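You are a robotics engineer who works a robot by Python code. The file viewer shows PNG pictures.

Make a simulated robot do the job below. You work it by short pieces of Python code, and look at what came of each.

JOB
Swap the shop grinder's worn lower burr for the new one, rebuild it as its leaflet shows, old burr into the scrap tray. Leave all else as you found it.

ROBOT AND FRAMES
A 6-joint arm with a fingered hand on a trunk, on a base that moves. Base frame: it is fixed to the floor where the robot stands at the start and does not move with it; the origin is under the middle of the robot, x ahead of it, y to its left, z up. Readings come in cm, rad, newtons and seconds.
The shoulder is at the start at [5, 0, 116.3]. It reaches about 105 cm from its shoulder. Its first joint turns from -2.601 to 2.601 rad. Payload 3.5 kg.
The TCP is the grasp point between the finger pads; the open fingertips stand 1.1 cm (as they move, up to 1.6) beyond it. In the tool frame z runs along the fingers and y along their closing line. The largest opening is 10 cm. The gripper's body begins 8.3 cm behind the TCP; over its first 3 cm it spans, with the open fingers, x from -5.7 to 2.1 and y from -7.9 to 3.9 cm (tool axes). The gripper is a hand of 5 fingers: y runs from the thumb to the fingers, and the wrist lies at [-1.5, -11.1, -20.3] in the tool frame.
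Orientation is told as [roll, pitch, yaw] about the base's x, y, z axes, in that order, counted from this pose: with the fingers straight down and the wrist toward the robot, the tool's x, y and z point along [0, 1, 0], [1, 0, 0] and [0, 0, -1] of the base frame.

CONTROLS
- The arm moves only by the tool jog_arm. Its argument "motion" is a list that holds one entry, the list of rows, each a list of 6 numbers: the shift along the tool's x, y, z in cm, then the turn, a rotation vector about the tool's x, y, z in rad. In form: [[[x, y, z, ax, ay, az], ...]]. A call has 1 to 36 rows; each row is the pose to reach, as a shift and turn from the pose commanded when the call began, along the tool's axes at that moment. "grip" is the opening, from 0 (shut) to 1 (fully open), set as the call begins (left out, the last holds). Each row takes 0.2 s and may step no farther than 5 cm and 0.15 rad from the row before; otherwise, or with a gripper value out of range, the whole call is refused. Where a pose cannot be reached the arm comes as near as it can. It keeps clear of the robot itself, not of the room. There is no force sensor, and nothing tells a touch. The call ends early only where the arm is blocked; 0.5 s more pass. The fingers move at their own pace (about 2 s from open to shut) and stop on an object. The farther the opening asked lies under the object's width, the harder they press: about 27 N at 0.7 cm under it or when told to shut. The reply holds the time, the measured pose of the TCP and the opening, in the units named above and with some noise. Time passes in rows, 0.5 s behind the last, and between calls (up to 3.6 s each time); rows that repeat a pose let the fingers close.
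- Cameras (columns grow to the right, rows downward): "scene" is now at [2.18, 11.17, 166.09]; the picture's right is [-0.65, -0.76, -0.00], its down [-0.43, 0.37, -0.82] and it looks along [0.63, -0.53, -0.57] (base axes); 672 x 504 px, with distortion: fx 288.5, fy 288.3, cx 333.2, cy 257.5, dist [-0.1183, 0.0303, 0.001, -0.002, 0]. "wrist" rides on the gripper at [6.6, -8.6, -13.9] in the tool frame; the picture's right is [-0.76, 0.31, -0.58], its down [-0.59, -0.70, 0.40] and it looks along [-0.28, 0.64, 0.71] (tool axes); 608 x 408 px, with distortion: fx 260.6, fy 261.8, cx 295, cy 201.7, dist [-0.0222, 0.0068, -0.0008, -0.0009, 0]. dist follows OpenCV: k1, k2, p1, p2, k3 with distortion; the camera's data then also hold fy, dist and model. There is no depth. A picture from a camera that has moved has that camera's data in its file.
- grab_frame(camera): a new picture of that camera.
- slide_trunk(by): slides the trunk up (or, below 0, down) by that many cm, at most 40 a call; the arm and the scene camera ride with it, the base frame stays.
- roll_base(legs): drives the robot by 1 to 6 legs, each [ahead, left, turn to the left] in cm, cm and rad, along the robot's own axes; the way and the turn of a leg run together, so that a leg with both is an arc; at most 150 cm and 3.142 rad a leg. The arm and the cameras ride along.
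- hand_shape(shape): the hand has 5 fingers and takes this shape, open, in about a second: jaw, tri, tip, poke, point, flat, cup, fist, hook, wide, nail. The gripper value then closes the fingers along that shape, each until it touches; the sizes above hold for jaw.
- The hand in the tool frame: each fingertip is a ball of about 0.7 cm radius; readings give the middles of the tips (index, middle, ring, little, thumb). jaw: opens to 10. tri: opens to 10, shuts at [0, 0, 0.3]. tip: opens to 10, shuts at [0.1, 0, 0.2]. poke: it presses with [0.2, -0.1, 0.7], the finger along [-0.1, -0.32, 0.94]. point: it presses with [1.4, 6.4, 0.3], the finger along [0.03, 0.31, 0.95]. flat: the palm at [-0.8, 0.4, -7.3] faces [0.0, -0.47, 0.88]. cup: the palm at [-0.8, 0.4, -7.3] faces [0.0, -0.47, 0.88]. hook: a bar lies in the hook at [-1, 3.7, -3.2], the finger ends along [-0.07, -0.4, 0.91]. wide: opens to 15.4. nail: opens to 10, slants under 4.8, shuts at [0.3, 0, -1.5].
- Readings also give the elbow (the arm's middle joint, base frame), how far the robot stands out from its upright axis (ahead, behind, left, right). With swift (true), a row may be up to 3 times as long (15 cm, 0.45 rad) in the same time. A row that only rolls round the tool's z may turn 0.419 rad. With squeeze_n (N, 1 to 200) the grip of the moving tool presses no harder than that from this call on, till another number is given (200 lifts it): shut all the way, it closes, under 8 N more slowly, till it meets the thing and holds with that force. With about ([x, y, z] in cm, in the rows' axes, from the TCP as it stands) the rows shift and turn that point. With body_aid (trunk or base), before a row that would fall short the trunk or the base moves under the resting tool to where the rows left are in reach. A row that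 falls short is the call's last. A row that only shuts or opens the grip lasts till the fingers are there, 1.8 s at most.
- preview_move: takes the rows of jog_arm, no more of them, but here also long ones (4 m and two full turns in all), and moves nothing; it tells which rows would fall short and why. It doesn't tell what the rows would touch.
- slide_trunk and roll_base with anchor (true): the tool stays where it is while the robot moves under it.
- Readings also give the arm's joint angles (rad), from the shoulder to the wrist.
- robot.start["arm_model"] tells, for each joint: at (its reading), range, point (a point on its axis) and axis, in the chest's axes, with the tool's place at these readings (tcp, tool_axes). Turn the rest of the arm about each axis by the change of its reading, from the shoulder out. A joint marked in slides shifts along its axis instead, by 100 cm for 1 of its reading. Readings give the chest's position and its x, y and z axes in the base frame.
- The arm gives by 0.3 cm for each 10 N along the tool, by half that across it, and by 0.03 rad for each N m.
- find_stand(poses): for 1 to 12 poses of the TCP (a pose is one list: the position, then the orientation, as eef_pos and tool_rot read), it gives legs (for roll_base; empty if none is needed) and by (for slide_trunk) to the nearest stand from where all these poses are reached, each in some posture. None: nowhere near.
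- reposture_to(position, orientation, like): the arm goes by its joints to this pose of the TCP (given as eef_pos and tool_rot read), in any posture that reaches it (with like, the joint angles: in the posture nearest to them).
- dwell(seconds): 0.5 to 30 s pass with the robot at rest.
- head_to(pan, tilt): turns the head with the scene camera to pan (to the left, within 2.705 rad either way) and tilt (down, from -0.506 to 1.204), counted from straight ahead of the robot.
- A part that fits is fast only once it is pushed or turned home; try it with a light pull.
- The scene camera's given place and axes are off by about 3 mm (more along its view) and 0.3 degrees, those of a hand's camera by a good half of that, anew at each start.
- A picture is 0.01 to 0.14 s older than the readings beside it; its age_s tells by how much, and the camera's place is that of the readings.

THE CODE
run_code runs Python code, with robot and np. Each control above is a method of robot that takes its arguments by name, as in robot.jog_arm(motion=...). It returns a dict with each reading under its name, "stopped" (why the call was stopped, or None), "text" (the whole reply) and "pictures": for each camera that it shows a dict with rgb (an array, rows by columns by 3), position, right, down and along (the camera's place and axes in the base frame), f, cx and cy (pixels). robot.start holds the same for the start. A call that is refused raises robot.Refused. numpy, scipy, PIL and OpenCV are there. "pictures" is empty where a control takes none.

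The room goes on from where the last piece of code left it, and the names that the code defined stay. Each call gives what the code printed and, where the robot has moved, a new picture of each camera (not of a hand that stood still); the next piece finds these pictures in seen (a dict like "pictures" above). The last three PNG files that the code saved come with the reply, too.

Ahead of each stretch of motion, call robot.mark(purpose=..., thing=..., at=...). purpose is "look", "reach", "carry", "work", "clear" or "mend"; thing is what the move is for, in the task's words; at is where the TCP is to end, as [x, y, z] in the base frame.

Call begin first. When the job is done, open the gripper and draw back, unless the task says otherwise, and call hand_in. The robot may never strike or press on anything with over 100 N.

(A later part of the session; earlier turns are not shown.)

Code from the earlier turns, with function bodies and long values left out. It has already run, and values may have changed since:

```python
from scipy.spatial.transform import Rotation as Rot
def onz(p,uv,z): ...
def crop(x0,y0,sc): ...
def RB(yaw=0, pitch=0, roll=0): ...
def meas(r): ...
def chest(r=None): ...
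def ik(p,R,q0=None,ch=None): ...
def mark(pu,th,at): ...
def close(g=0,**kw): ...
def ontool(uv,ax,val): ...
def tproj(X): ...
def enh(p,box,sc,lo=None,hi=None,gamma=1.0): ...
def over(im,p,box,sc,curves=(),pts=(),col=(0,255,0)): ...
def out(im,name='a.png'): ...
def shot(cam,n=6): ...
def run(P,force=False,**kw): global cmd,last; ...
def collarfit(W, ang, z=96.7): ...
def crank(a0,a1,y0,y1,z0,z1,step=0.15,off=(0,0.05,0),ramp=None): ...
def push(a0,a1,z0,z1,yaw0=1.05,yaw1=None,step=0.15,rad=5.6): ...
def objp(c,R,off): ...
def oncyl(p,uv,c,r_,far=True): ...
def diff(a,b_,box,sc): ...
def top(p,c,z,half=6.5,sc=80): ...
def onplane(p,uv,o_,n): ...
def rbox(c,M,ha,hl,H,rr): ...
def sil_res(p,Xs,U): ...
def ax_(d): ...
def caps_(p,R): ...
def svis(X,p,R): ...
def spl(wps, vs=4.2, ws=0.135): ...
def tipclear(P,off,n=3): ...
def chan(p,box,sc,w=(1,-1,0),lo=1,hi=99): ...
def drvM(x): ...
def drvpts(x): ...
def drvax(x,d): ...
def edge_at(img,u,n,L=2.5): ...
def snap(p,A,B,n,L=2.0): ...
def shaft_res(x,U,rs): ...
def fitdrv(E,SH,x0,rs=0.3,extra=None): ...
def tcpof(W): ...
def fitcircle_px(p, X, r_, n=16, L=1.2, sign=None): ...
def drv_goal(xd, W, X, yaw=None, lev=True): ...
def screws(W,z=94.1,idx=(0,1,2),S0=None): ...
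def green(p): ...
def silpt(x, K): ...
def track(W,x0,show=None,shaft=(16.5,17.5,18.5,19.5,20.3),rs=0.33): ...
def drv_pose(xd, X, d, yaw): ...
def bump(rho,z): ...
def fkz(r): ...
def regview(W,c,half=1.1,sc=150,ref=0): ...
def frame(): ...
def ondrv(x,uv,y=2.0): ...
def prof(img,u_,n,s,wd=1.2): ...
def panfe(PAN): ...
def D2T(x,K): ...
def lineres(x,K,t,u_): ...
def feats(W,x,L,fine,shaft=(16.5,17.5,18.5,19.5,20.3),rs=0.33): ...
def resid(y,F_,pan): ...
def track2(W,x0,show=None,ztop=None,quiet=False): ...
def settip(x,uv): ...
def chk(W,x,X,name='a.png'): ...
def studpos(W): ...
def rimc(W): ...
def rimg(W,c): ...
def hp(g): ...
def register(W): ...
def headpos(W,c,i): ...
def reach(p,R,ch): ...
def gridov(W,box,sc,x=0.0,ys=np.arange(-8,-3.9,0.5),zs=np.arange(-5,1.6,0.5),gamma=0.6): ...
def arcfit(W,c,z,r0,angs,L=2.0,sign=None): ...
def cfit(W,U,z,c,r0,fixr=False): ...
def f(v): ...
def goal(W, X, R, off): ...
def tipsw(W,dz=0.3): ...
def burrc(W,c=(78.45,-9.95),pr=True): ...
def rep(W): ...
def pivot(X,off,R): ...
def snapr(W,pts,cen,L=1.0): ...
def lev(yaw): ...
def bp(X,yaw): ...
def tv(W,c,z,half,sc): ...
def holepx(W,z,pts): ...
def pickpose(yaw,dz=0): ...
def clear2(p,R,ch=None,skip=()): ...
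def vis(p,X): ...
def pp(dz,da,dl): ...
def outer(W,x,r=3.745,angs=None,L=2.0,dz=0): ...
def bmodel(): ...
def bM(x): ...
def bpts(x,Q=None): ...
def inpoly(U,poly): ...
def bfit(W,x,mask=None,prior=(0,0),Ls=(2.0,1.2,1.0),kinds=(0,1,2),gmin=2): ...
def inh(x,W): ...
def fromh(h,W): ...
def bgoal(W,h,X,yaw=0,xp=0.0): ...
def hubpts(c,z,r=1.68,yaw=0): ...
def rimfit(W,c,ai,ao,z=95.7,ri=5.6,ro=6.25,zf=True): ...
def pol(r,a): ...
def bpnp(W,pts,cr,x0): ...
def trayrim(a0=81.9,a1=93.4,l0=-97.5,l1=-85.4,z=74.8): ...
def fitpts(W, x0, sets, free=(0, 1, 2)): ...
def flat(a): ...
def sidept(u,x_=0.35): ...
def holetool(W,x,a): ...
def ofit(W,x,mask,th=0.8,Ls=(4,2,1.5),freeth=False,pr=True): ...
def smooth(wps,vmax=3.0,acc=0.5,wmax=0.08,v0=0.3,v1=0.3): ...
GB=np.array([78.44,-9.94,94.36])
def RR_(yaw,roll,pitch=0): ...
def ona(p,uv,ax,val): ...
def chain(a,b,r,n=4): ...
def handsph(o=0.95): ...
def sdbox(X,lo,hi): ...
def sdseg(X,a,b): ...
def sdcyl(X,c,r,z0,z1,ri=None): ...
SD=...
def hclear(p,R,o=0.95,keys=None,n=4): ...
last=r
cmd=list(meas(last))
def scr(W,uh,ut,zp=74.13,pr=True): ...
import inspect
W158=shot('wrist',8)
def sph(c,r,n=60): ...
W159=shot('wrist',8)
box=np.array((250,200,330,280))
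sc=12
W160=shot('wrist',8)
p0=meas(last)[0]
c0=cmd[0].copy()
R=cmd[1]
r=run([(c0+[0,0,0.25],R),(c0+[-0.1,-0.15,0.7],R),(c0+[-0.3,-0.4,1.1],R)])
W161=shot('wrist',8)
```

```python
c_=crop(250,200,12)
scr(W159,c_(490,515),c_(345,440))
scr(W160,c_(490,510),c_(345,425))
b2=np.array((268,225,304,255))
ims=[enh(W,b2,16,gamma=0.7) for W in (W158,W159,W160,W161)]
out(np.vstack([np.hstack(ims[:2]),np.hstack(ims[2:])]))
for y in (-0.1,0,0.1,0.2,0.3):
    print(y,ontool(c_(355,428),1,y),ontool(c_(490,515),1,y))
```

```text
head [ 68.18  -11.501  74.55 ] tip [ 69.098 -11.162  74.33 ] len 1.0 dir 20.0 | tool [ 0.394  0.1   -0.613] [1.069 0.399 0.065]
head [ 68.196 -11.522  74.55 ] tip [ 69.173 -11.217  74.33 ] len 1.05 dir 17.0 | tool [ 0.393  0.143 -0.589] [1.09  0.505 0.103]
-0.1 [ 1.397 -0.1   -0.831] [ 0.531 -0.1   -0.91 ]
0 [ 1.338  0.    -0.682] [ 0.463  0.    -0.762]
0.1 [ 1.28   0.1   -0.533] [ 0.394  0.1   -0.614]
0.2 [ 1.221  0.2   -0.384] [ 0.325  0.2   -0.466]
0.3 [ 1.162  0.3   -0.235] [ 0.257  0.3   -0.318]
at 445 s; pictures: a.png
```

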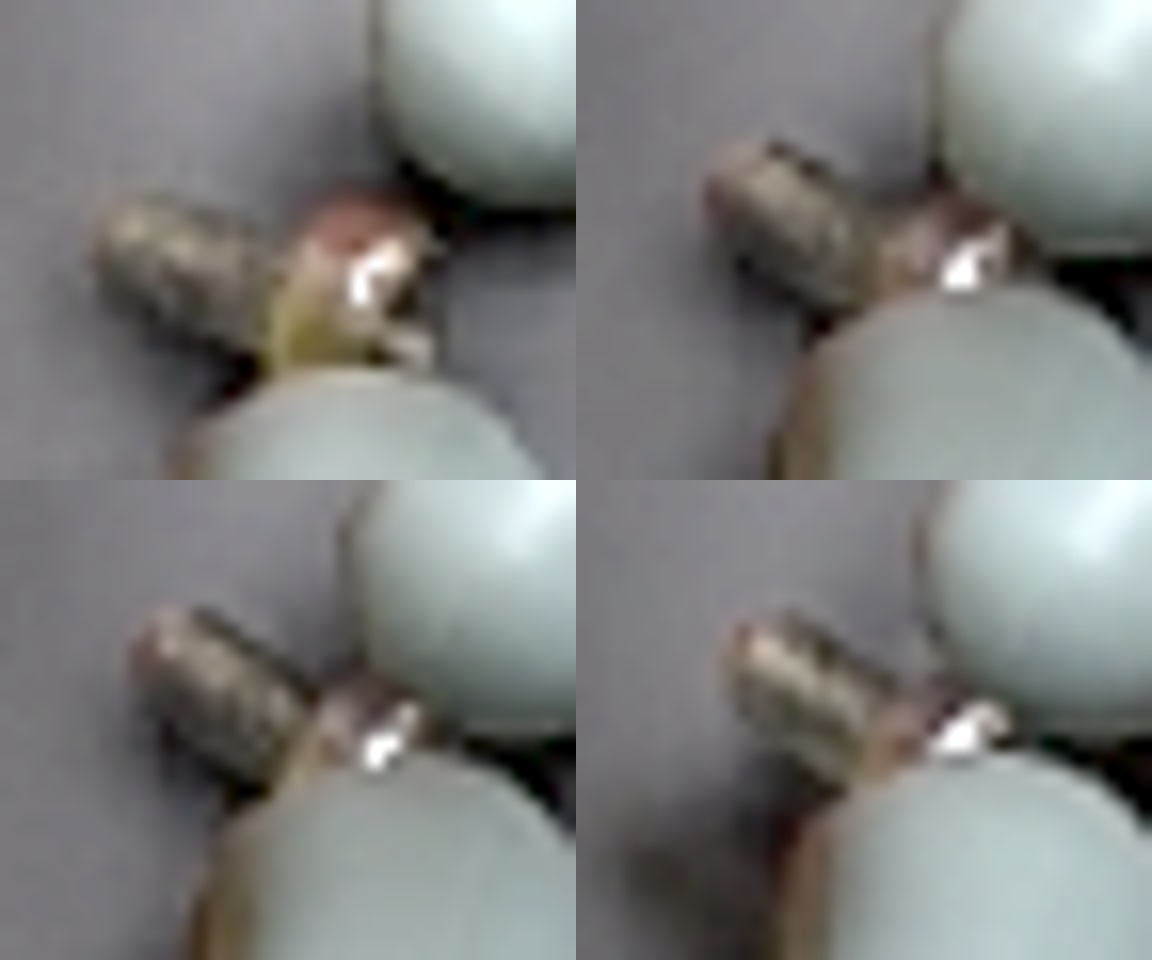

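```python
W=W161; pt,Rt=tcpof(W)
b3=np.array((240,120,420,340)); s3=4.5
im=enh(W,b3,s3,gamma=0.6)
H=handsph(0.15)
cs=[sph(pt+Rt@h[:3],h[3],24) for h in H[:34]]
out(np.hstack([im,over(im,W,b3,s3,cs)]))
print(H[:34].round(2))
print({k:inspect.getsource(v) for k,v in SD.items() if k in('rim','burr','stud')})
```

```text
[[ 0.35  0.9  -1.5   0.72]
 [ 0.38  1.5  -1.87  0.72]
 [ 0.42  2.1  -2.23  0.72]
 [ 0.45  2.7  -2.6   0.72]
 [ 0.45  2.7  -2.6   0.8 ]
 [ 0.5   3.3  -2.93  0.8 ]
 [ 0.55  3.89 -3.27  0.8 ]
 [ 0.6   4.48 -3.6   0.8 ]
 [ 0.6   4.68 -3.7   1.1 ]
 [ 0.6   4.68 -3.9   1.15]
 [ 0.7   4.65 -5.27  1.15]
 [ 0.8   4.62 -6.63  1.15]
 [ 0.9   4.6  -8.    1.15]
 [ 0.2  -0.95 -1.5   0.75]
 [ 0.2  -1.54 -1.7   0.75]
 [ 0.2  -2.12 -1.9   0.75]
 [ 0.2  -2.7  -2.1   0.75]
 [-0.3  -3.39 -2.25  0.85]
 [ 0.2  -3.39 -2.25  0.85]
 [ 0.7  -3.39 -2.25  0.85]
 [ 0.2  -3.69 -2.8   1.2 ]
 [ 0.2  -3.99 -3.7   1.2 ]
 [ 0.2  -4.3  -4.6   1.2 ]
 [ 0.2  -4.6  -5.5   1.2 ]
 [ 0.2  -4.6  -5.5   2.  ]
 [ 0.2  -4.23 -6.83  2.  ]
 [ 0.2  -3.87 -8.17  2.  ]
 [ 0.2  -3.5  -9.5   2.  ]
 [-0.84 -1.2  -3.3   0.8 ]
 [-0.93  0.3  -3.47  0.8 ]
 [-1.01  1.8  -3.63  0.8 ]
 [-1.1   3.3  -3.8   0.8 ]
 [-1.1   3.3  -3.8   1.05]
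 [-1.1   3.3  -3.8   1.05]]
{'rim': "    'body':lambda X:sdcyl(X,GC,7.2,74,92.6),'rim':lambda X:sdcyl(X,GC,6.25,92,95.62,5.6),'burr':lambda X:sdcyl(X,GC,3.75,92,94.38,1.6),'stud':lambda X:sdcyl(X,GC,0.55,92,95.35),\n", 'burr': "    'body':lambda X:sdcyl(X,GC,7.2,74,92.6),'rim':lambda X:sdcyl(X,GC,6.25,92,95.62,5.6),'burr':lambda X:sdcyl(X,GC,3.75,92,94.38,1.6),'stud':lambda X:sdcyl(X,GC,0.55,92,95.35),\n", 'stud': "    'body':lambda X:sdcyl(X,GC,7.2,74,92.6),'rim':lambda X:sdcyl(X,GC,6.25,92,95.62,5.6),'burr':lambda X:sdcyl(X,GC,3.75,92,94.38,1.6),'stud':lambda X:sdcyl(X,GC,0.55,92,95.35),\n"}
at 445 s; pictures: a.png
```

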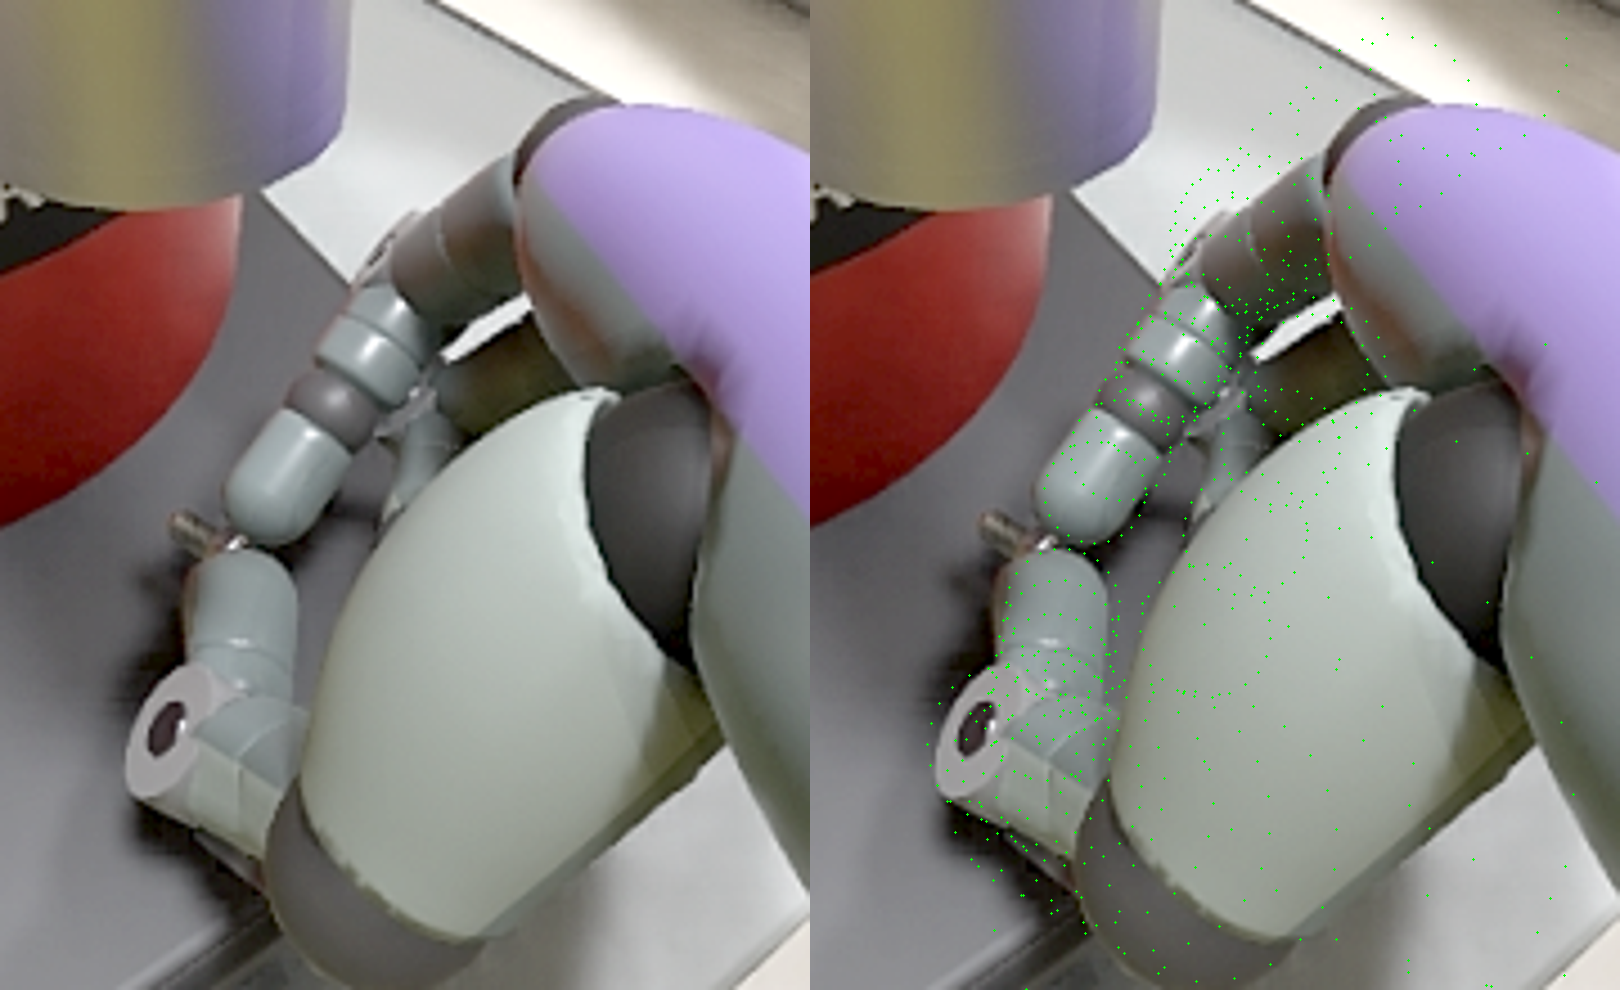

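```python
def Rdown(g,yaw):
    # orientation with tool direction g pointing straight down; yaw = heading of tool y (bench)
    g=np.array(g,float); g/=np.linalg.norm(g); y=np.array([0,1.,0]); y=y-g*(g@y); y/=np.linalg.norm(y); x=np.cross(y,g)
    Bt=np.c_[x,y,g]; Y=np.array([np.cos(yaw),np.sin(yaw),0]); G=np.array([0,0,-1.]); Bw=np.c_[np.cross(Y,G),Y,G]
    return Bw@Bt.T
print(np.allclose(Rdown((0,0,1),0.3),RB(0.3)))
dS=np.array([0.61,0.37,0.70]); dS/=np.linalg.norm(dS); tS=np.array([1.07,0.5,0.15])
HOL={a:np.array([GB[0],GB[1],0])+pol(2.81,a) for a in (0,120,-120)}
chS2=chest(); chS0=(chS2[0]+18*chS2[1][:,0],chS2[1])
res=[]
for a in (0,120,-120):
  for yawd in range(-120,121,10):
    best=None
    for gx in (0.45,0.55,0.62,0.7):
      for gy in (0,0.1,0.2,0.3,0.37):
        g=np.array([gx,gy,np.sqrt(1-gx*gx-gy*gy)]); tilt=np.degrees(np.arccos(g@dS))
        R=Rdown(g,np.radians(yawd)); X=HOL[a]+[0,0,94.38-0.6]; p=X-R@tS
        H=handsph(0.5); H[8:10,3]=0.95; Xs=p+H[:,:3]@R.T
        far=np.abs(H[:,1])>1.6
        c=min((SD['rim'](Xs)-H[:,3]).min(),(SD['stud'](Xs)-H[:,3]).min(),(SD['burr'](Xs)-H[:,3])[far].min())
        if c>0.1 and (best is None or tilt<best[0]): best=(tilt,c,g,p,R)
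    if best:
        t,c,g,p,R=best; o=[]
        for ch in (chS2,chS0):
            q,bad=ik(p,R,None,ch); o.append((round(reach(p,R,ch)),q[[0,3,4,5,6]].round(2).tolist(),bad))
        print(a,yawd,'tilt',round(t),'clr',round(c,2),g.round(2),o)
```

```text
True
0 -80 tilt 21 clr 0.12 [0.45 0.1  0.89] [(92, [-0.42, 0.44, -0.47, -2.01, 1.56], [3, 5]), (76, [-0.51, 0.28, -0.42, -2.04, 1.67], [5])]
0 -70 tilt 26 clr 0.24 [0.45 0.   0.89] [(91, [-0.45, 0.43, -0.63, -1.95, 1.44], [3]), (75, [-0.56, 0.27, -0.58, -2.0, 1.55], [])]
0 -60 tilt 23 clr 0.12 [0.55 0.   0.84] [(91, [-0.47, 0.43, -0.72, -1.93, 1.24], [3]), (75, [-0.58, 0.27, -0.66, -1.99, 1.34], [])]
0 -50 tilt 26 clr 0.22 [0.45 0.   0.89] [(87, [-0.48, 0.39, -0.73, -1.74, 1.19], [3]), (71, [-0.6, 0.23, -0.7, -1.81, 1.29], [])]
0 -40 tilt 26 clr 0.17 [0.45 0.   0.89] [(84, [-0.49, 0.36, -0.76, -1.63, 1.07], [3]), (69, [-0.61, 0.21, -0.74, -1.7, 1.17], [])]
0 -30 tilt 26 clr 0.14 [0.45 0.   0.89] [(82, [-0.49, 0.34, -0.78, -1.51, 0.95], [3]), (67, [-0.62, 0.19, -0.77, -1.58, 1.05], [])]
0 30 tilt 26 clr 0.18 [0.45 0.   0.89] [(71, [-0.39, 0.23, -0.43, -0.78, -0.06], []), (55, [-0.52, 0.07, -0.54, -0.81, 0.12], [])]
0 40 tilt 22 clr 0.15 [0.62 0.   0.78] [(69, [-0.41, 0.21, -0.55, -0.66, -0.18], []), (53, [-0.55, 0.05, -0.7, -0.71, 0.03], [])]
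0 50 tilt 21 clr 0.12 [0.45 0.1  0.89] [(71, [-0.34, 0.23, -0.08, -0.79, -0.65], []), (55, [-0.45, 0.07, -0.19, -0.77, -0.48], [])]
0 60 tilt 18 clr 0.15 [0.55 0.1  0.83] [(70, [-0.34, 0.22, -0.01, -0.7, -0.91], []), (53, [-0.45, 0.05, -0.13, -0.67, -0.73], [])]
0 70 tilt 18 clr 0.23 [0.55 0.1  0.83] [(70, [-0.3, 0.22, 0.21, -0.72, -1.23], []), (53, [-0.41, 0.05, 0.11, -0.67, -1.08], [])]
0 80 tilt 16 clr 0.14 [0.62 0.1  0.78] [(69, [-0.28, 0.21, -2.74, 0.69, 1.58], []), (52, [-0.38, 0.04, -2.83, 0.62, 1.7], [])]
0 90 tilt 16 clr 0.39 [0.62 0.1  0.78] [(70, [-0.25, 0.22, -2.57, 0.79, 1.31], []), (53, [-0.33, 0.05, -2.61, 0.72, 1.38], [])]
0 100 tilt 10 clr 0.27 [0.62 0.2  0.76] [(71, [-0.24, 0.23, -2.58, 0.9, 1.14], []), (54, [-0.32, 0.06, -2.61, 0.83, 1.2], [])]
0 110 tilt 4 clr 0.17 [0.62 0.3  0.72] [(72, [-0.24, 0.24, -2.59, 0.98, 0.95], []), (55, [-0.32, 0.07, -2.62, 0.91, 1.01], [])]
0 120 tilt 4 clr 0.17 [0.62 0.3  0.72] [(73, [-0.22, 0.25, 0.63, -1.09, 3.9], [6]), (56, [-0.29, 0.08, 0.62, -1.02, 3.95], [6])]
120 -120 tilt 4 clr 0.17 [0.62 0.3  0.72] [(92, [-0.31, 0.44, 0.17, -2.18, 2.14], [3, 5]), (75, [-0.39, 0.27, 0.22, -2.15, 2.22], [5])]
120 -110 tilt 7 clr 0.22 [0.55 0.3  0.78] [(91, [-0.35, 0.43, 0.02, -2.14, 2.0], [3, 5]), (74, [-0.43, 0.26, 0.08, -2.12, 2.1], [5])]
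120 -100 tilt 17 clr 0.15 [0.45 0.2  0.87] [(90, [-0.4, 0.42, -0.19, -2.09, 1.92], [3, 5]), (74, [-0.5, 0.26, -0.13, -2.09, 2.03], [5])]
120 -50 tilt 4 clr 0.17 [0.62 0.3  0.72] [(89, [-0.47, 0.41, -0.55, -1.95, 0.95], [3]), (74, [-0.59, 0.26, -0.5, -1.99, 1.06], [])]
120 -40 tilt 7 clr 0.23 [0.55 0.3  0.78] [(86, [-0.48, 0.38, -0.56, -1.81, 0.87], [3]), (71, [-0.6, 0.23, -0.52, -1.85, 0.98], [])]
120 -30 tilt 7 clr 0.22 [0.55 0.3  0.78] [(85, [-0.49, 0.37, -0.6, -1.72, 0.73], [3]), (70, [-0.62, 0.22, -0.57, -1.77, 0.84], [])]
120 -20 tilt 12 clr 0.27 [0.55 0.2  0.81] [(81, [-0.52, 0.33, -0.69, -1.57, 0.67], [3]), (67, [-0.66, 0.19, -0.67, -1.64, 0.79], [])]
120 -10 tilt 17 clr 0.27 [0.45 0.2  0.87] [(78, [-0.5, 0.3, -0.61, -1.4, 0.57], []), (63, [-0.64, 0.15, -0.62, -1.47, 0.7], [])]
120 40 tilt 21 clr 0.12 [0.45 0.1  0.89] [(69, [-0.43, 0.21, -0.3, -0.83, -0.29], []), (53, [-0.57, 0.05, -0.41, -0.86, -0.1], [])]
120 50 tilt 26 clr 0.23 [0.45 0.   0.89] [(67, [-0.38, 0.19, -0.08, -0.68, -0.58], []), (51, [-0.52, 0.02, -0.24, -0.66, -0.35], [])]
120 60 tilt 23 clr 0.11 [0.55 0.   0.84] [(65, [-0.38, 0.17, 0.02, -0.6, -0.86], []), (49, [-0.51, 0.01, -0.17, -0.56, -0.61], [])]
120 70 tilt 26 clr 0.22 [0.45 0.   0.89] [(67, [-0.31, 0.19, 3.5, 0.74, -4.36], [4, 6]), (51, [-0.43, 0.03, -2.88, 0.67, 2.07], [4])]
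120 80 tilt 26 clr 0.17 [0.45 0.   0.89] [(68, [-0.28, 0.2, -2.62, 0.83, 1.66], []), (51, [-0.38, 0.03, -2.67, 0.75, 1.76], [])]
120 90 tilt 26 clr 0.14 [0.45 0.   0.89] [(70, [-0.26, 0.22, -2.51, 0.94, 1.45], []), (53, [-0.34, 0.05, -2.53, 0.86, 1.51], [])]
-120 -90 tilt 26 clr 0.19 [0.45 0.   0.89] [(89, [-0.41, 0.41, -0.48, -2.11, 1.73], [3, 5]), (73, [-0.51, 0.25, -0.4, -2.14, 1.85], [5])]
-120 -80 tilt 22 clr 0.17 [0.62 0.   0.78] [(91, [-0.42, 0.43, -0.57, -2.18, 1.46], [3, 5]), (75, [-0.52, 0.27, -0.49, -2.21, 1.57], [5])]
-120 -70 tilt 21 clr 0.12 [0.45 0.1  0.89] [(86, [-0.43, 0.38, -0.55, -1.93, 1.41], [3]), (70, [-0.54, 0.22, -0.5, -1.97, 1.52], [])]
-120 -60 tilt 18 clr 0.15 [0.55 0.1  0.83] [(86, [-0.45, 0.38, -0.63, -1.92, 1.2], [3]), (70, [-0.56, 0.22, -0.58, -1.97, 1.31], [])]
-120 -50 tilt 18 clr 0.23 [0.55 0.1  0.83] [(84, [-0.46, 0.36, -0.68, -1.83, 1.07], [3]), (69, [-0.58, 0.21, -0.64, -1.88, 1.18], [])]
-120 -40 tilt 16 clr 0.14 [0.62 0.1  0.78] [(84, [-0.48, 0.36, -0.76, -1.77, 0.9], [3]), (68, [-0.61, 0.2, -0.73, -1.84, 1.01], [])]
-120 -30 tilt 16 clr 0.39 [0.62 0.1  0.78] [(81, [-0.49, 0.33, -0.8, -1.66, 0.79], [3]), (66, [-0.62, 0.18, -0.77, -1.73, 0.9], [])]
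-120 -20 tilt 10 clr 0.28 [0.62 0.2  0.76] [(80, [-0.48, 0.32, -0.75, -1.58, 0.6], []), (65, [-0.61, 0.17, -0.73, -1.65, 0.71], [])]
-120 -10 tilt 4 clr 0.17 [0.62 0.3  0.72] [(80, [-0.48, 0.32, -0.71, -1.52, 0.39], []), (64, [-0.61, 0.16, -0.7, -1.59, 0.5], [])]
-120 0 tilt 4 clr 0.17 [0.62 0.3  0.72] [(77, [-0.48, 0.29, -0.71, -1.41, 0.26], []), (62, [-0.61, 0.14, -0.71, -1.48, 0.38], [])]
-120 10 tilt 7 clr 0.21 [0.55 0.3  0.78] [(75, [-0.46, 0.27, -0.61, -1.28, 0.13], []), (59, [-0.59, 0.11, -0.63, -1.34, 0.26], [])]
-120 20 tilt 17 clr 0.14 [0.45 0.2  0.87] [(71, [-0.41, 0.23, -0.48, -1.07, 0.03], []), (55, [-0.55, 0.07, -0.53, -1.11, 0.17], [])]
-120 70 tilt 4 clr 0.17 [0.62 0.3  0.72] [(66, [-0.35, 0.18, -0.08, -0.75, -1.14], []), (49, [-0.48, 0.01, -0.2, -0.73, -0.95], [])]
-120 80 tilt 7 clr 0.23 [0.55 0.3  0.78] [(67, [-0.31, 0.19, 0.14, -0.85, -1.41], []), (50, [-0.42, 0.02, 0.06, -0.81, -1.26], [])]
-120 90 tilt 7 clr 0.21 [0.55 0.3  0.78] [(67, [-0.28, 0.19, -2.85, 0.89, 1.47], []), (50, [-0.38, 0.02, -2.92, 0.84, 1.59], [4])]
-120 100 tilt 12 clr 0.27 [0.55 0.2  0.81] [(68, [-0.22, 0.2, -2.61, 0.98, 1.2], []), (51, [-0.3, 0.03, -2.63, 0.91, 1.26], [])]
-120 110 tilt 17 clr 0.26 [0.45 0.2  0.87] [(71, [-0.21, 0.23, -2.58, 1.18, 1.12], []), (54, [-0.28, 0.06, -2.6, 1.12, 1.16], [])]
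at 445 s; pictures: none, as the robot has not moved
```

```python
dS=np.array([0.57,0.42,0.74]); dS/=np.linalg.norm(dS); tS=np.array([1.05,0.5,0.07]); print(dS)
def clr3(p,R,o=0.5):
    H=handsph(o); H[8:10,3]=0.95; Xs=p+H[:,:3]@R.T; far=np.abs(H[:,1])>1.6
    a=(SD['rim'](Xs)-H[:,3]); b=(SD['stud'](Xs)-H[:,3]); c=(SD['burr'](Xs)-H[:,3])
    return [round(float(v),2) for v in (a.min(),b.min(),c[far].min(),c[~far].min())],H[a.argmin(),:3].round(1).tolist(),H[b.argmin(),:3].round(1).tolist()
for yawd in (-15,-10,-5,0,5,10):
  for gx,gy in ((0.55,0.25),(0.55,0.3),(0.55,0.35),(0.5,0.3),(0.6,0.3)):
    g=np.array([gx,gy,np.sqrt(1-gx*gx-gy*gy)]); R=Rdown(g,np.radians(yawd)); p=HOL[-120]+[0,0,94.38-0.6]-R@tS
    print(yawd,gx,gy,'tilt',np.degrees(np.arccos(g@dS)).round(),clr3(p,R),round(reach(p,R,chS2)))
```

```text
[0.557 0.41  0.723]
-15 0.55 0.25 tilt 10.0 ([0.28, 1.13, 0.26, 0.13], [0.6, 4.8, -3.7], [0.4, 1.8, -1.9]) 79
-15 0.55 0.3 tilt 7.0 ([0.13, 1.14, 0.16, 0.06], [0.6, 4.8, -3.9], [0.4, 1.8, -1.9]) 80
-15 0.55 0.35 tilt 4.0 ([0.03, 1.16, 0.05, -0.01], [0.7, 4.8, -5.3], [0.4, 1.2, -1.5]) 81
-15 0.5 0.3 tilt 9.0 ([0.07, 1.26, 0.19, 0.08], [0.6, 4.8, -3.7], [0.4, 1.8, -1.9]) 79
-15 0.6 0.3 tilt 7.0 ([0.19, 1.03, 0.12, 0.04], [0.6, 4.8, -3.9], [0.4, 1.8, -1.9]) 80
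-10 0.55 0.25 tilt 10.0 ([0.51, 0.97, 0.26, 0.13], [0.6, 4.8, -3.7], [0.4, 1.8, -1.9]) 78
-10 0.55 0.3 tilt 7.0 ([0.37, 0.98, 0.16, 0.06], [0.6, 4.8, -3.9], [0.4, 1.8, -1.9]) 79
-10 0.55 0.35 tilt 4.0 ([0.19, 0.98, 0.05, -0.01], [0.7, 4.8, -5.3], [0.4, 1.8, -1.9]) 80
-10 0.5 0.3 tilt 9.0 ([0.32, 1.1, 0.19, 0.08], [0.6, 4.8, -3.7], [0.4, 1.8, -1.9]) 78
-10 0.6 0.3 tilt 7.0 ([0.42, 0.86, 0.12, 0.04], [0.7, 4.8, -5.3], [0.4, 1.8, -1.9]) 79
-5 0.55 0.25 tilt 10.0 ([0.57, 0.81, 0.26, 0.13], [0.7, -3.6, -2.2], [0.4, 1.8, -1.9]) 77
-5 0.55 0.3 tilt 7.0 ([0.61, 0.81, 0.16, 0.06], [0.6, 4.8, -3.9], [0.4, 1.8, -1.9]) 78
-5 0.55 0.35 tilt 4.0 ([0.36, 0.81, 0.05, -0.01], [0.7, 4.8, -5.3], [0.4, 1.8, -1.9]) 79
-5 0.5 0.3 tilt 9.0 ([0.56, 0.93, 0.19, 0.08], [0.6, 4.8, -3.9], [0.4, 1.8, -1.9]) 77
-5 0.6 0.3 tilt 7.0 ([0.58, 0.68, 0.12, 0.04], [0.7, 4.8, -5.3], [0.4, 1.8, -1.9]) 78
0 0.55 0.25 tilt 10.0 ([0.49, 0.64, 0.26, 0.13], [0.7, -3.6, -2.2], [0.4, 1.8, -1.9]) 76
0 0.55 0.3 tilt 7.0 ([0.71, 0.64, 0.16, 0.06], [0.7, -3.6, -2.2], [0.4, 1.8, -1.9]) 77
0 0.55 0.35 tilt 4.0 ([0.53, 0.63, 0.04, -0.01], [0.7, 4.8, -5.3], [0.4, 1.8, -1.9]) 78
0 0.5 0.3 tilt 9.0 ([0.75, 0.76, 0.19, 0.08], [0.7, -3.6, -2.2], [0.4, 1.8, -1.9]) 76
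0 0.6 0.3 tilt 7.0 ([0.65, 0.51, 0.12, 0.04], [0.7, -3.6, -2.2], [0.4, 1.8, -1.9]) 77
5 0.55 0.25 tilt 10.0 ([0.43, 0.44, 0.26, 0.13], [0.7, -3.6, -2.2], [0.4, 2.4, -2.2]) 75
5 0.55 0.3 tilt 7.0 ([0.64, 0.45, 0.16, 0.06], [0.7, -3.6, -2.2], [0.4, 2.4, -2.2]) 76
5 0.55 0.35 tilt 4.0 ([0.69, 0.46, 0.03, -0.01], [0.7, 4.8, -5.3], [0.4, 1.8, -1.9]) 77
5 0.5 0.3 tilt 9.0 ([0.69, 0.58, 0.19, 0.08], [0.7, -3.6, -2.2], [0.4, 2.4, -2.2]) 76
5 0.6 0.3 tilt 7.0 ([0.58, 0.31, 0.12, 0.04], [0.7, -3.6, -2.2], [0.4, 2.4, -2.2]) 76
10 0.55 0.25 tilt 10.0 ([0.4, 0.22, 0.26, 0.13], [0.7, -3.6, -2.2], [0.4, 2.4, -2.2]) 74
10 0.55 0.3 tilt 7.0 ([0.59, 0.22, 0.16, 0.06], [0.7, -3.6, -2.2], [0.4, 2.4, -2.2]) 75
10 0.55 0.35 tilt 4.0 ([0.79, 0.23, 0.03, -0.01], [0.7, -3.6, -2.2], [0.4, 2.4, -2.2]) 76
10 0.5 0.3 tilt 9.0 ([0.65, 0.36, 0.19, 0.08], [0.7, -3.6, -2.2], [0.4, 2.4, -2.2]) 75
10 0.6 0.3 tilt 7.0 ([0.53, 0.08, 0.13, 0.04], [0.7, -3.6, -2.2], [0.4, 2.4, -2.2]) 75
at 445 s; pictures: none, as the robot has not moved
```

```python
from scipy.spatial.transform import Slerp
gA=np.array([0.54,0.27,0.797]); RA=Rdown(gA,np.radians(-2))
def mix(Ra,Rb_,t): return Slerp([0,1],Rot.from_matrix([Ra,Rb_]))(t).as_matrix()
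Rk=cmd[1].copy()
print((Rot.from_matrix(RA@Rk.T)).magnitude())
def pchk(P,o=0.15,ch=None,every=2):
    q=None
    for i,(p,R) in enumerate(P):
        q,bad=ik(p,R,q,ch)
        if i%every==0 or bad or i==len(P)-1: print(i,p.round(1),q[[0,1,3,4,5,6]].round(2),bad,[(a,b) for a,b,c in hclear(p,R,o,n=3)])
P1=smooth([((66.8,-14.5,75.6),Rk),((65.2,-18.5,77),mix(Rk,RA,0.2)),((64.8,-20.5,79),mix(Rk,RA,0.65)),((65,-21,82),RA)],vmax=2.0,acc=0.3,wmax=0.11)
pchk(P1)
```

```text
1.5271986391595573
0 [ 67.7 -12.   74.8] [-0.5   1.08  0.15 -0.98 -0.7   2.28] [] [(1.32, 'plate'), (1.62, 'spout'), (2.4, 'body')]
2 [ 67.1 -13.6  75.3] [-0.48  1.07  0.13 -0.98 -0.68  2.27] [] [(1.78, 'plate'), (2.32, 'spout'), (3.61, 'body')]
4 [ 66.2 -15.8  76. ] [-0.45  1.09  0.12 -0.92 -0.68  2.1 ] [] [(2.5, 'plate'), (3.61, 'spout'), (4.6, 'bench')]
6 [ 65.2 -18.5  77. ] [-0.4   1.12  0.1  -0.8  -0.71  1.76] [] [(3.55, 'plate'), (5.63, 'spout'), (5.65, 'bench')]
8 [ 65.  -19.2  77.5] [-0.39  1.15  0.11 -0.72 -0.78  1.47] [] [(4.14, 'plate'), (5.61, 'spout'), (6.17, 'bench')]
10 [ 64.9 -19.9  78.1] [-0.39  1.19  0.12 -0.66 -0.86  1.22] [] [(4.89, 'plate'), (5.41, 'spout'), (5.61, 'body')]
12 [ 64.8 -20.4  78.8] [-0.39  1.21  0.13 -0.64 -0.95  0.99] [] [(4.22, 'body'), (5.01, 'spout'), (5.67, 'plate')]
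14 [ 64.8 -20.7  79.8] [-0.41  1.24  0.15 -0.64 -1.04  0.79] [] [(2.63, 'body'), (3.97, 'spout'), (4.15, 'rim')]
16 [ 64.9 -20.9  80.8] [-0.42  1.26  0.16 -0.65 -1.12  0.62] [] [(1.45, 'body'), (2.54, 'spout'), (3.02, 'rim')]
18 [ 64.9 -21.   81.6] [-0.43  1.27  0.17 -0.67 -1.17  0.51] [] [(0.8, 'body'), (1.56, 'spout'), (2.44, 'rim')]
20 [ 65. -21.  82.] [-0.44  1.28  0.17 -0.68 -1.19  0.45] [] [(0.51, 'body'), (1.07, 'spout'), (2.2, 'rim')]
at 445 s; pictures: none, as the robot has not moved
```

```python
P1=smooth([((66.8,-14.5,75.6),Rk),((65.6,-19.5,77),mix(Rk,RA,0.25)),((65.6,-23,79),mix(Rk,RA,0.7)),((66,-24.5,82),RA)],vmax=2.0,acc=0.3,wmax=0.11)
pchk(P1)
PH=HOL[-120]+[0,0,94.38+2.2]-RA@tS
print(PH)
sv=cmd; cmd=[P1[-1][0],P1[-1][1]]
P2=smooth([((66.5,-24,88),RA),((69,-21.5,95),RA),((73,-16.5,97.8),RA),(PH,RA)],vmax=2.5,acc=0.3)
cmd=sv
pchk(P2)
```

```text
0 [ 67.7 -12.   74.8] [-0.5   1.08  0.15 -0.98 -0.7   2.28] [] [(1.33, 'plate'), (1.64, 'spout'), (2.41, 'body')]
2 [ 67.1 -13.5  75.3] [-0.48  1.07  0.13 -0.98 -0.68  2.27] [] [(1.8, 'plate'), (2.35, 'spout'), (3.64, 'body')]
4 [ 66.4 -15.8  75.9] [-0.44  1.09  0.12 -0.92 -0.68  2.1 ] [] [(2.45, 'plate'), (3.48, 'spout'), (4.55, 'bench')]
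6 [ 65.7 -18.5  76.7] [-0.4   1.12  0.11 -0.8  -0.7   1.76] [] [(3.22, 'plate'), (5.31, 'bench'), (5.36, 'spout')]
8 [ 65.6 -20.2  77.3] [-0.37  1.15  0.11 -0.71 -0.76  1.45] [] [(4.23, 'plate'), (5.15, 'spout'), (5.99, 'bench')]
10 [ 65.6 -21.4  77.9] [-0.36  1.18  0.12 -0.66 -0.84  1.19] [] [(4.79, 'spout'), (5.22, 'plate'), (6.08, 'shop')]
12 [ 65.6 -22.5  78.5] [-0.35  1.21  0.13 -0.64 -0.92  0.96] [] [(4.57, 'spout'), (5.13, 'body'), (5.56, 'shop')]
14 [ 65.6 -23.4  79.4] [-0.36  1.23  0.14 -0.64 -1.01  0.75] [] [(3.84, 'body'), (4.58, 'spout'), (5.37, 'shop')]
16 [ 65.8 -24.   80.6] [-0.37  1.25  0.15 -0.65 -1.08  0.58] [] [(2.78, 'body'), (4.34, 'rim'), (4.83, 'spout')]
18 [ 65.9 -24.4  81.5] [-0.37  1.27  0.16 -0.67 -1.13  0.46] [] [(2.1, 'body'), (3.65, 'rim'), (4.89, 'spout')]
20 [ 66.  -24.5  82. ] [-0.38  1.27  0.17 -0.68 -1.16  0.41] [] [(1.77, 'body'), (3.32, 'rim'), (4.52, 'spout')]
[ 76.699 -13.192  97.338]
0 [ 66.  -24.5  82.4] [-0.38  1.28  0.16 -0.68 -1.16  0.4 ] [] [(1.78, 'body'), (3.15, 'rim'), (4.52, 'spout')]
2 [ 66.1 -24.4  84.2] [-0.38  1.31  0.16 -0.67 -1.18  0.39] [] [(1.71, 'body'), (2.76, 'rim'), (4.68, 'spout')]
4 [ 66.4 -24.1  87.2] [-0.38  1.35  0.16 -0.66 -1.22  0.36] [] [(1.28, 'body'), (2.33, 'rim'), (4.87, 'burr')]
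6 [ 67.2 -23.3  91.1] [-0.39  1.42  0.16 -0.65 -1.28  0.32] [] [(2.04, 'body'), (2.32, 'rim'), (4.98, 'burr')]
8 [ 69.2 -21.3  95.2] [-0.4   1.48  0.18 -0.64 -1.34  0.29] [] [(2.21, 'rim'), (2.86, 'body'), (4.95, 'burr')]
10 [ 71.7 -18.1  97.4] [-0.43  1.52  0.22 -0.63 -1.39  0.29] [] [(2.08, 'rim'), (3.84, 'burr'), (4.88, 'body')]
12 [ 74.  -15.5  97.8] [-0.45  1.53  0.25 -0.64 -1.4   0.3 ] [] [(2.21, 'rim'), (3.58, 'stud'), (3.67, 'burr')]
14 [ 75.8 -13.9  97.6] [-0.46  1.53  0.27 -0.64 -1.41  0.31] [] [(2.78, 'rim'), (2.98, 'stud'), (3.25, 'burr')]
16 [ 76.7 -13.2  97.3] [-0.46  1.52  0.28 -0.64 -1.4   0.31] [] [(2.47, 'stud'), (2.53, 'rim'), (3.0, 'burr')]
at 445 s; pictures: none, as the robot has not moved
```

```python
mark('carry','screw',P1[-1][0])
r=run(P1); print(r['fingertips'])
W162=shot('wrist',8)
out(enh(W162,box,sc,gamma=0.7))
```

```text
t 449.9 pos [ 65.998 -24.608  82.11 ] err [-0.002 -0.108  0.11 ] rerr [ 1.  3. -0.] gap 0.0 q [-0.379, 1.274, 0.0, 0.166, -0.677, -1.161, 0.407]
[[0.42, 0.46, -1.63], [-0.88, -1.54, -4.7], [-2.31, -1.93, -5.37], [-3.26, -1.78, -6.07], [0.31, -0.72, -1.56]]
at 450 s; pictures: scene, wrist, a.png
```

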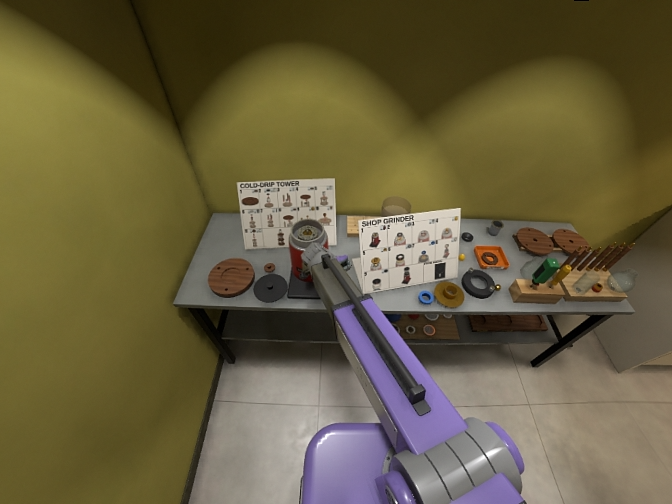

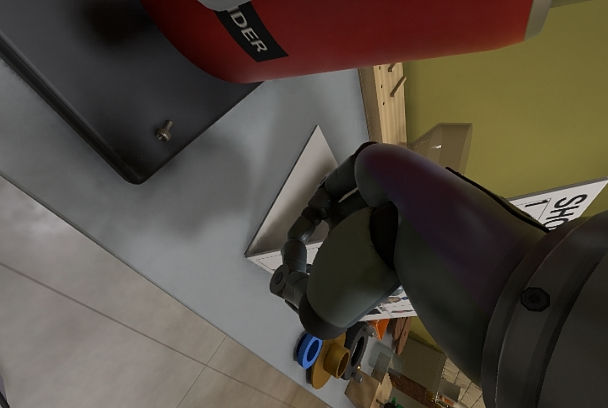

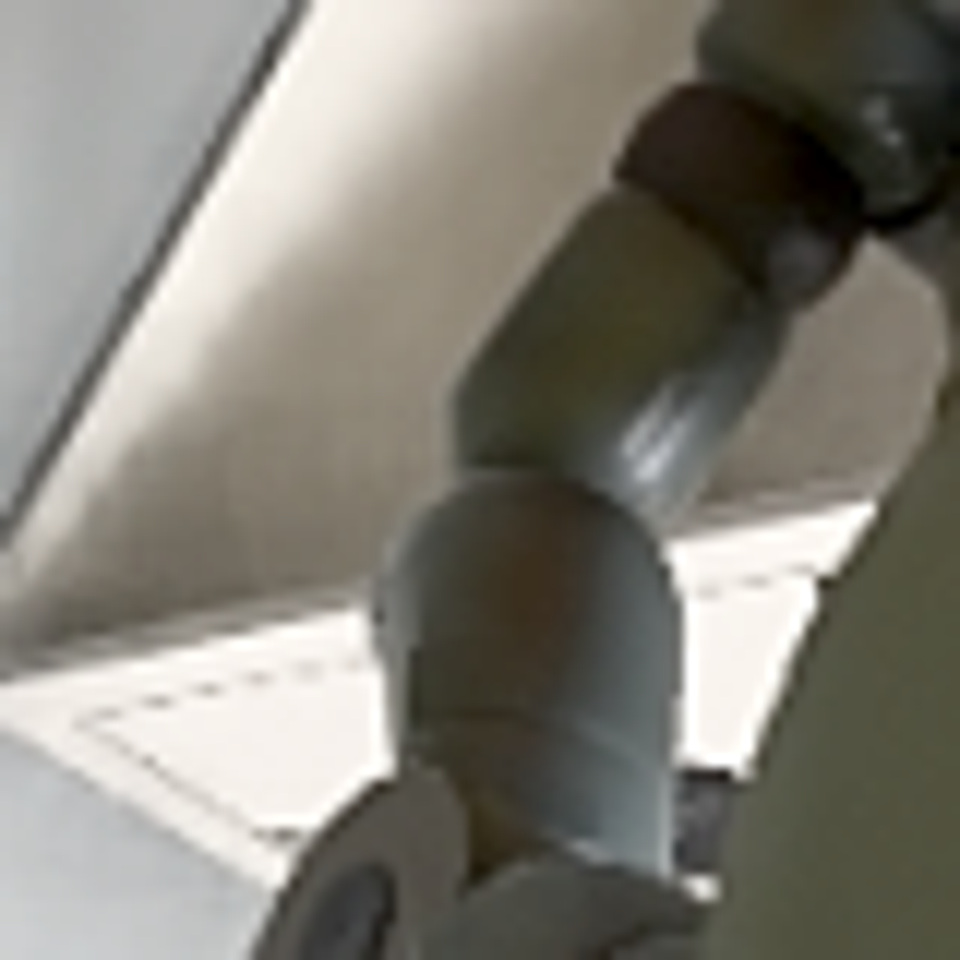

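```python
W162=shot('wrist',12)
b4=np.array((144,110,184,150)); out(enh(W162,b4,22,gamma=0.7))
```

```text
at 450 s; pictures: a.png
```

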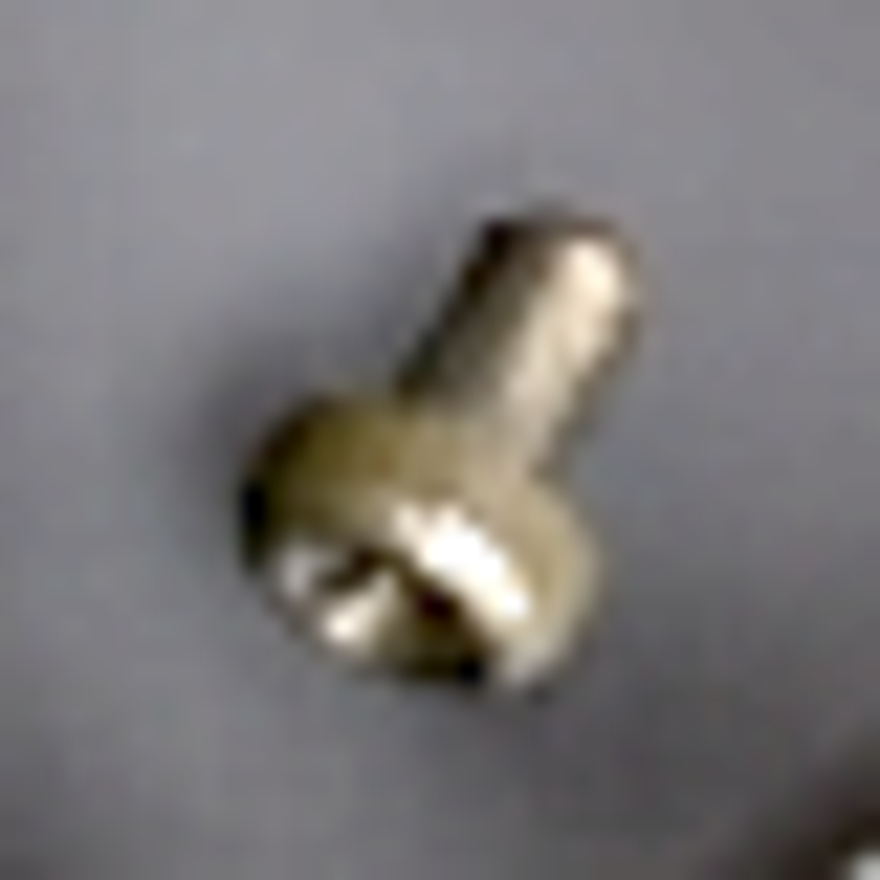

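```python
c_=crop(144,110,22)
Hd,Tp=scr(W162,c_(420,535),c_(555,275))
d=np.linalg.norm(Hd-W162['position']); 
for a,b in (((238,480),(598,610)),((440,300),(625,355))):
    print(np.linalg.norm(onz(W162,c_(*a),74.55)-onz(W162,c_(*b),74.55)))
print(d)
for uv in [(135,183),(0,60),(262,83),(200,135),(80,140)]: print(uv,onz(W162,uv,74.13))
out(tv(W162,Hd,74.3,6,60))
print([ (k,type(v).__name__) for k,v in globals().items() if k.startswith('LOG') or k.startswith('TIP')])
```

```text
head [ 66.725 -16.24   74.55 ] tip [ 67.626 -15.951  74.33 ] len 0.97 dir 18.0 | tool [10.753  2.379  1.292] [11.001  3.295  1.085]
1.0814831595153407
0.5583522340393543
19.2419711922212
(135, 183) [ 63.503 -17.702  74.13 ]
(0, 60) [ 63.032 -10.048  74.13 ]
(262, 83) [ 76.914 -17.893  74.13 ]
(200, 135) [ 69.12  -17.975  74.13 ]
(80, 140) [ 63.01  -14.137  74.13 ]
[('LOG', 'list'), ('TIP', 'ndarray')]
at 450 s; pictures: a.png
```

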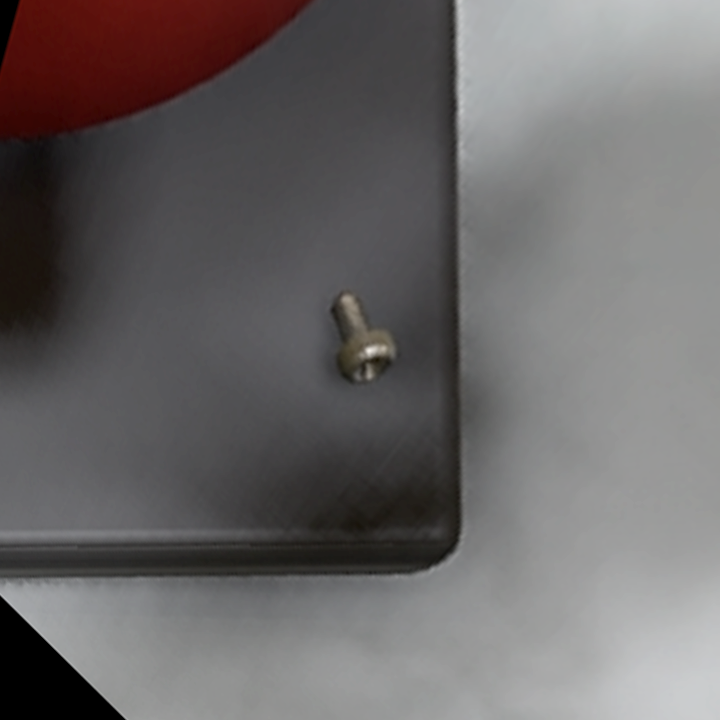

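```python
HA=np.array([66.72,-16.24,74.6]); 
def sdall(X):
    X=np.atleast_2d(X); return sorted([(round(float(f(X).min()),1),k) for k,f in SD.items()])[:3]
p,R=cmd
OP=np.array([[0.6,5.6,0],[-1.1,5.7,0.4],[-2.8,5.8,0],[-4.3,5.4,-2.1],[0,-5.8,0.3],[-5.8,6,-5]])
for o in OP: print(o,(p+R@o).round(1),sdall(p+R@o))
for rho in (0.55,0.7,0.8,0.9):
    R=RB(np.radians(18-90),0,rho); p=HA+[0,0,0.25]-R@np.array([0.1,0,0.3])
    print(rho,ik(p,R),reach(p,R,chest()),hclear(p+R@[0,0,1.8],R,0.6))
```

```text
[0.6 5.6 0. ] [ 71.3 -24.2  80.2] [(6.4, 'shop'), (8.1, 'bench'), (8.3, 'body')]
[-1.1  5.7  0.4] [ 71.5 -25.8  80.7] [(4.7, 'shop'), (8.7, 'bench'), (9.7, 'body')]
[-2.8  5.8  0. ] [ 71.9 -27.   81.9] [(3.5, 'shop'), (9.9, 'bench'), (10.7, 'body')]
[-4.3  5.4 -2.1] [ 72.2 -27.1  84.5] [(3.3, 'shop'), (10.7, 'body'), (12.5, 'bench')]
[ 0.  -5.8  0.3] [ 60.3 -24.5  83.3] [(11.3, 'bench'), (11.8, 'plate'), (12.8, 'shop')]
[-5.8  6.  -5. ] [ 73.7 -26.8  87.5] [(3.4, 'shop'), (10.1, 'body'), (12.1, 'rim')]
0.55 (array([-0.517,  1.089,  0.   ,  0.154, -0.959, -0.98 ,  2.507]), []) 63.35829983875834 [(0.0, 'plate', [0.2, -1.4, -1.5]), (1.53, 'spout', [6.6, -8.6, -13.9]), (2.1, 'bench', [0.2, -1.4, -1.5]), (4.44, 'body', [0.7, -3.7, -2.2])]
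0.7 (array([-0.526,  1.043,  0.   ,  0.143, -1.114, -0.904,  2.727]), []) 62.31723951671396 [(0.01, 'plate', [0.2, -1.4, -1.5]), (1.6, 'bench', [-4.4, 2.4, -5.1]), (3.06, 'spout', [6.9, -9.2, -14.6]), (4.53, 'body', [0.2, -1.4, -1.5])]
0.8 (array([-0.533,  1.011,  0.   ,  0.139, -1.234, -0.87 ,  2.89 ]), []) 61.94539810878218 [(0.02, 'plate', [0.2, -1.4, -1.5]), (1.03, 'bench', [-4.4, 2.4, -5.1]), (3.84, 'spout', [0.2, -4.6, -5.5]), (4.54, 'body', [0.2, -1.4, -1.5])]
0.9 (array([-0.539,  0.978,  0.   ,  0.138, -1.363, -0.853,  3.062]), [6]) 61.8419548597407 [(-0.18, 'plate', [-2.5, -0.1, -4.1]), (0.46, 'bench', [-4.4, 2.4, -5.1]), (4.24, 'spout', [0.2, -4.6, -5.5]), (4.55, 'body', [0.2, -1.4, -1.5])]
at 450 s; pictures: none, as the robot has not moved
```

```python
RK=RB(np.radians(18-90),0,0.7)
pre=HA+[0,0,2.6]-RK@np.array([0.1,0,0.3])
mark('mend','dropped screw on the foot plate',pre)
r=robot.hand_shape(shape='tip'); last=r; print(r['fingertips'],r['finger_gap'])
P=smooth([((64.5,-22,80.5),mix(RA,RK,0.55)),((65.3,-18.5,78.6),mix(RA,RK,0.92)),(pre,RK)],vmax=3,acc=0.5,wmax=0.13)
pchk([(p+R@[0,0,1.8],R) for p,R in P],o=1.0)
```

```text
[[-0.09, 5.15, 0.02], [-0.87, -1.19, -3.33], [-2.28, -1.83, -4.27], [-3.32, -1.61, -5.11], [0.04, -5.62, 0.26]] 9.96
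0 [ 65.5 -25.4  80.5] [-0.37  1.25  0.16 -0.68 -1.12  0.44] [] [(2.86, 'body'), (4.7, 'shop'), (4.93, 'rim')]
2 [ 65.3 -25.1  80.3] [-0.36  1.24  0.15 -0.68 -1.1   0.54] [] [(3.37, 'body'), (4.92, 'shop'), (4.93, 'spout')]
4 [ 65.  -24.4  79.9] [-0.37  1.23  0.14 -0.69 -1.05  0.73] [] [(4.42, 'body'), (4.94, 'spout'), (5.31, 'shop')]
6 [ 64.7 -23.6  79.4] [-0.37  1.21  0.13 -0.71 -0.99  0.99] [] [(5.08, 'spout'), (5.76, 'shop'), (5.99, 'body')]
8 [ 64.6 -22.7  79. ] [-0.38  1.19  0.11 -0.75 -0.93  1.28] [] [(5.32, 'spout'), (5.7, 'shop'), (6.52, 'plate')]
10 [ 64.7 -21.8  78.6] [-0.4   1.16  0.1  -0.82 -0.88  1.6 ] [] [(5.54, 'spout'), (5.67, 'plate'), (5.78, 'shop')]
12 [ 65.2 -20.4  78. ] [-0.43  1.13  0.11 -0.91 -0.86  1.93] [] [(4.54, 'plate'), (5.47, 'spout'), (6.3, 'shop')]
14 [ 65.8 -19.   77.4] [-0.46  1.1   0.11 -1.   -0.86  2.27] [] [(3.83, 'plate'), (4.72, 'spout'), (5.93, 'bench')]
16 [ 66.4 -17.8  76.9] [-0.49  1.08  0.13 -1.06 -0.88  2.53] [] [(3.32, 'plate'), (3.58, 'spout'), (5.42, 'bench')]
18 [ 67.3 -16.3  76.2] [-0.52  1.07  0.14 -1.09 -0.91  2.67] [] [(2.25, 'spout'), (2.53, 'plate'), (4.24, 'bench')]
19 [ 67.6 -16.   76. ] [-0.52  1.07  0.15 -1.1  -0.91  2.7 ] [] [(2.0, 'spout'), (2.36, 'plate'), (3.95, 'bench')]
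at 451 s; pictures: scene, wrist
```

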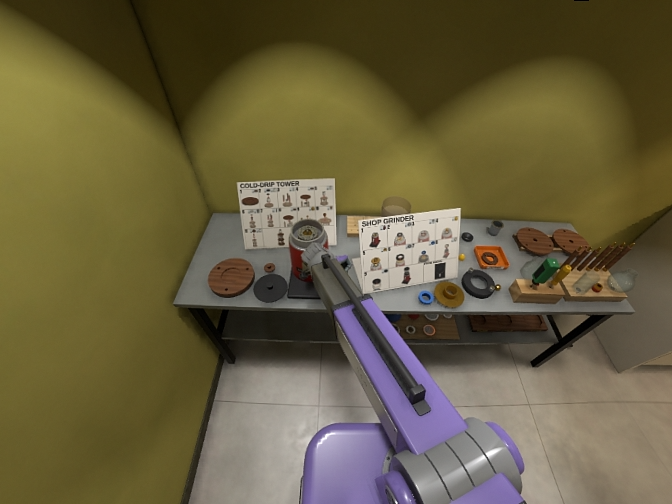

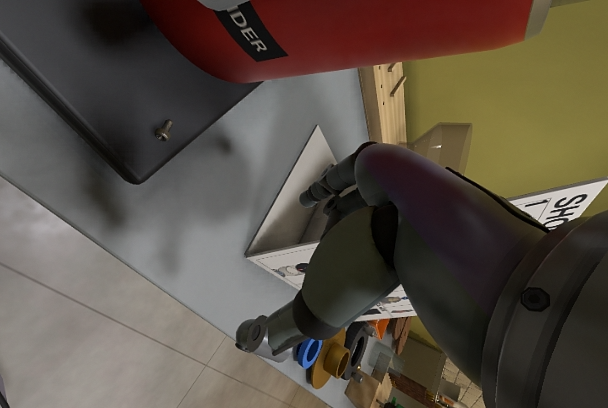

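```python
r=run(P,grip=0.19); print(r['fingertips'])
W163=shot('wrist',10); W=W163; pt,Rt=tcpof(W)
box=np.array((220,190,340,310)); sc=8
im=enh(W,box,sc,gamma=0.7)
T=pt+np.array(last['fingertips'])@Rt.T
out(over(im,W,box,sc,[sph(T[0],0.7),sph(T[4],0.7)],[T[0],T[4],HA]))
print(T[0],T[4],pt)
```

```text
t 455.2 pos [ 66.313 -16.379  77.34 ] err [-0.15  -0.056 -0.025] rerr [-4. -4.  4.] gap 1.82 q [-0.531, 1.075, 0.0, 0.131, -1.096, -0.922, 2.691]
[[0.22, 1.57, 0.27], [-0.83, -1.19, -3.21], [-2.31, -1.72, -4.11], [-3.38, -1.61, -4.89], [-0.04, -1.78, 0.27]]
[ 67.089 -17.708  77.449] [ 65.846 -14.591  77.276] [ 66.27  -16.326  77.511]
at 455 s; pictures: scene, wrist, a.png
```

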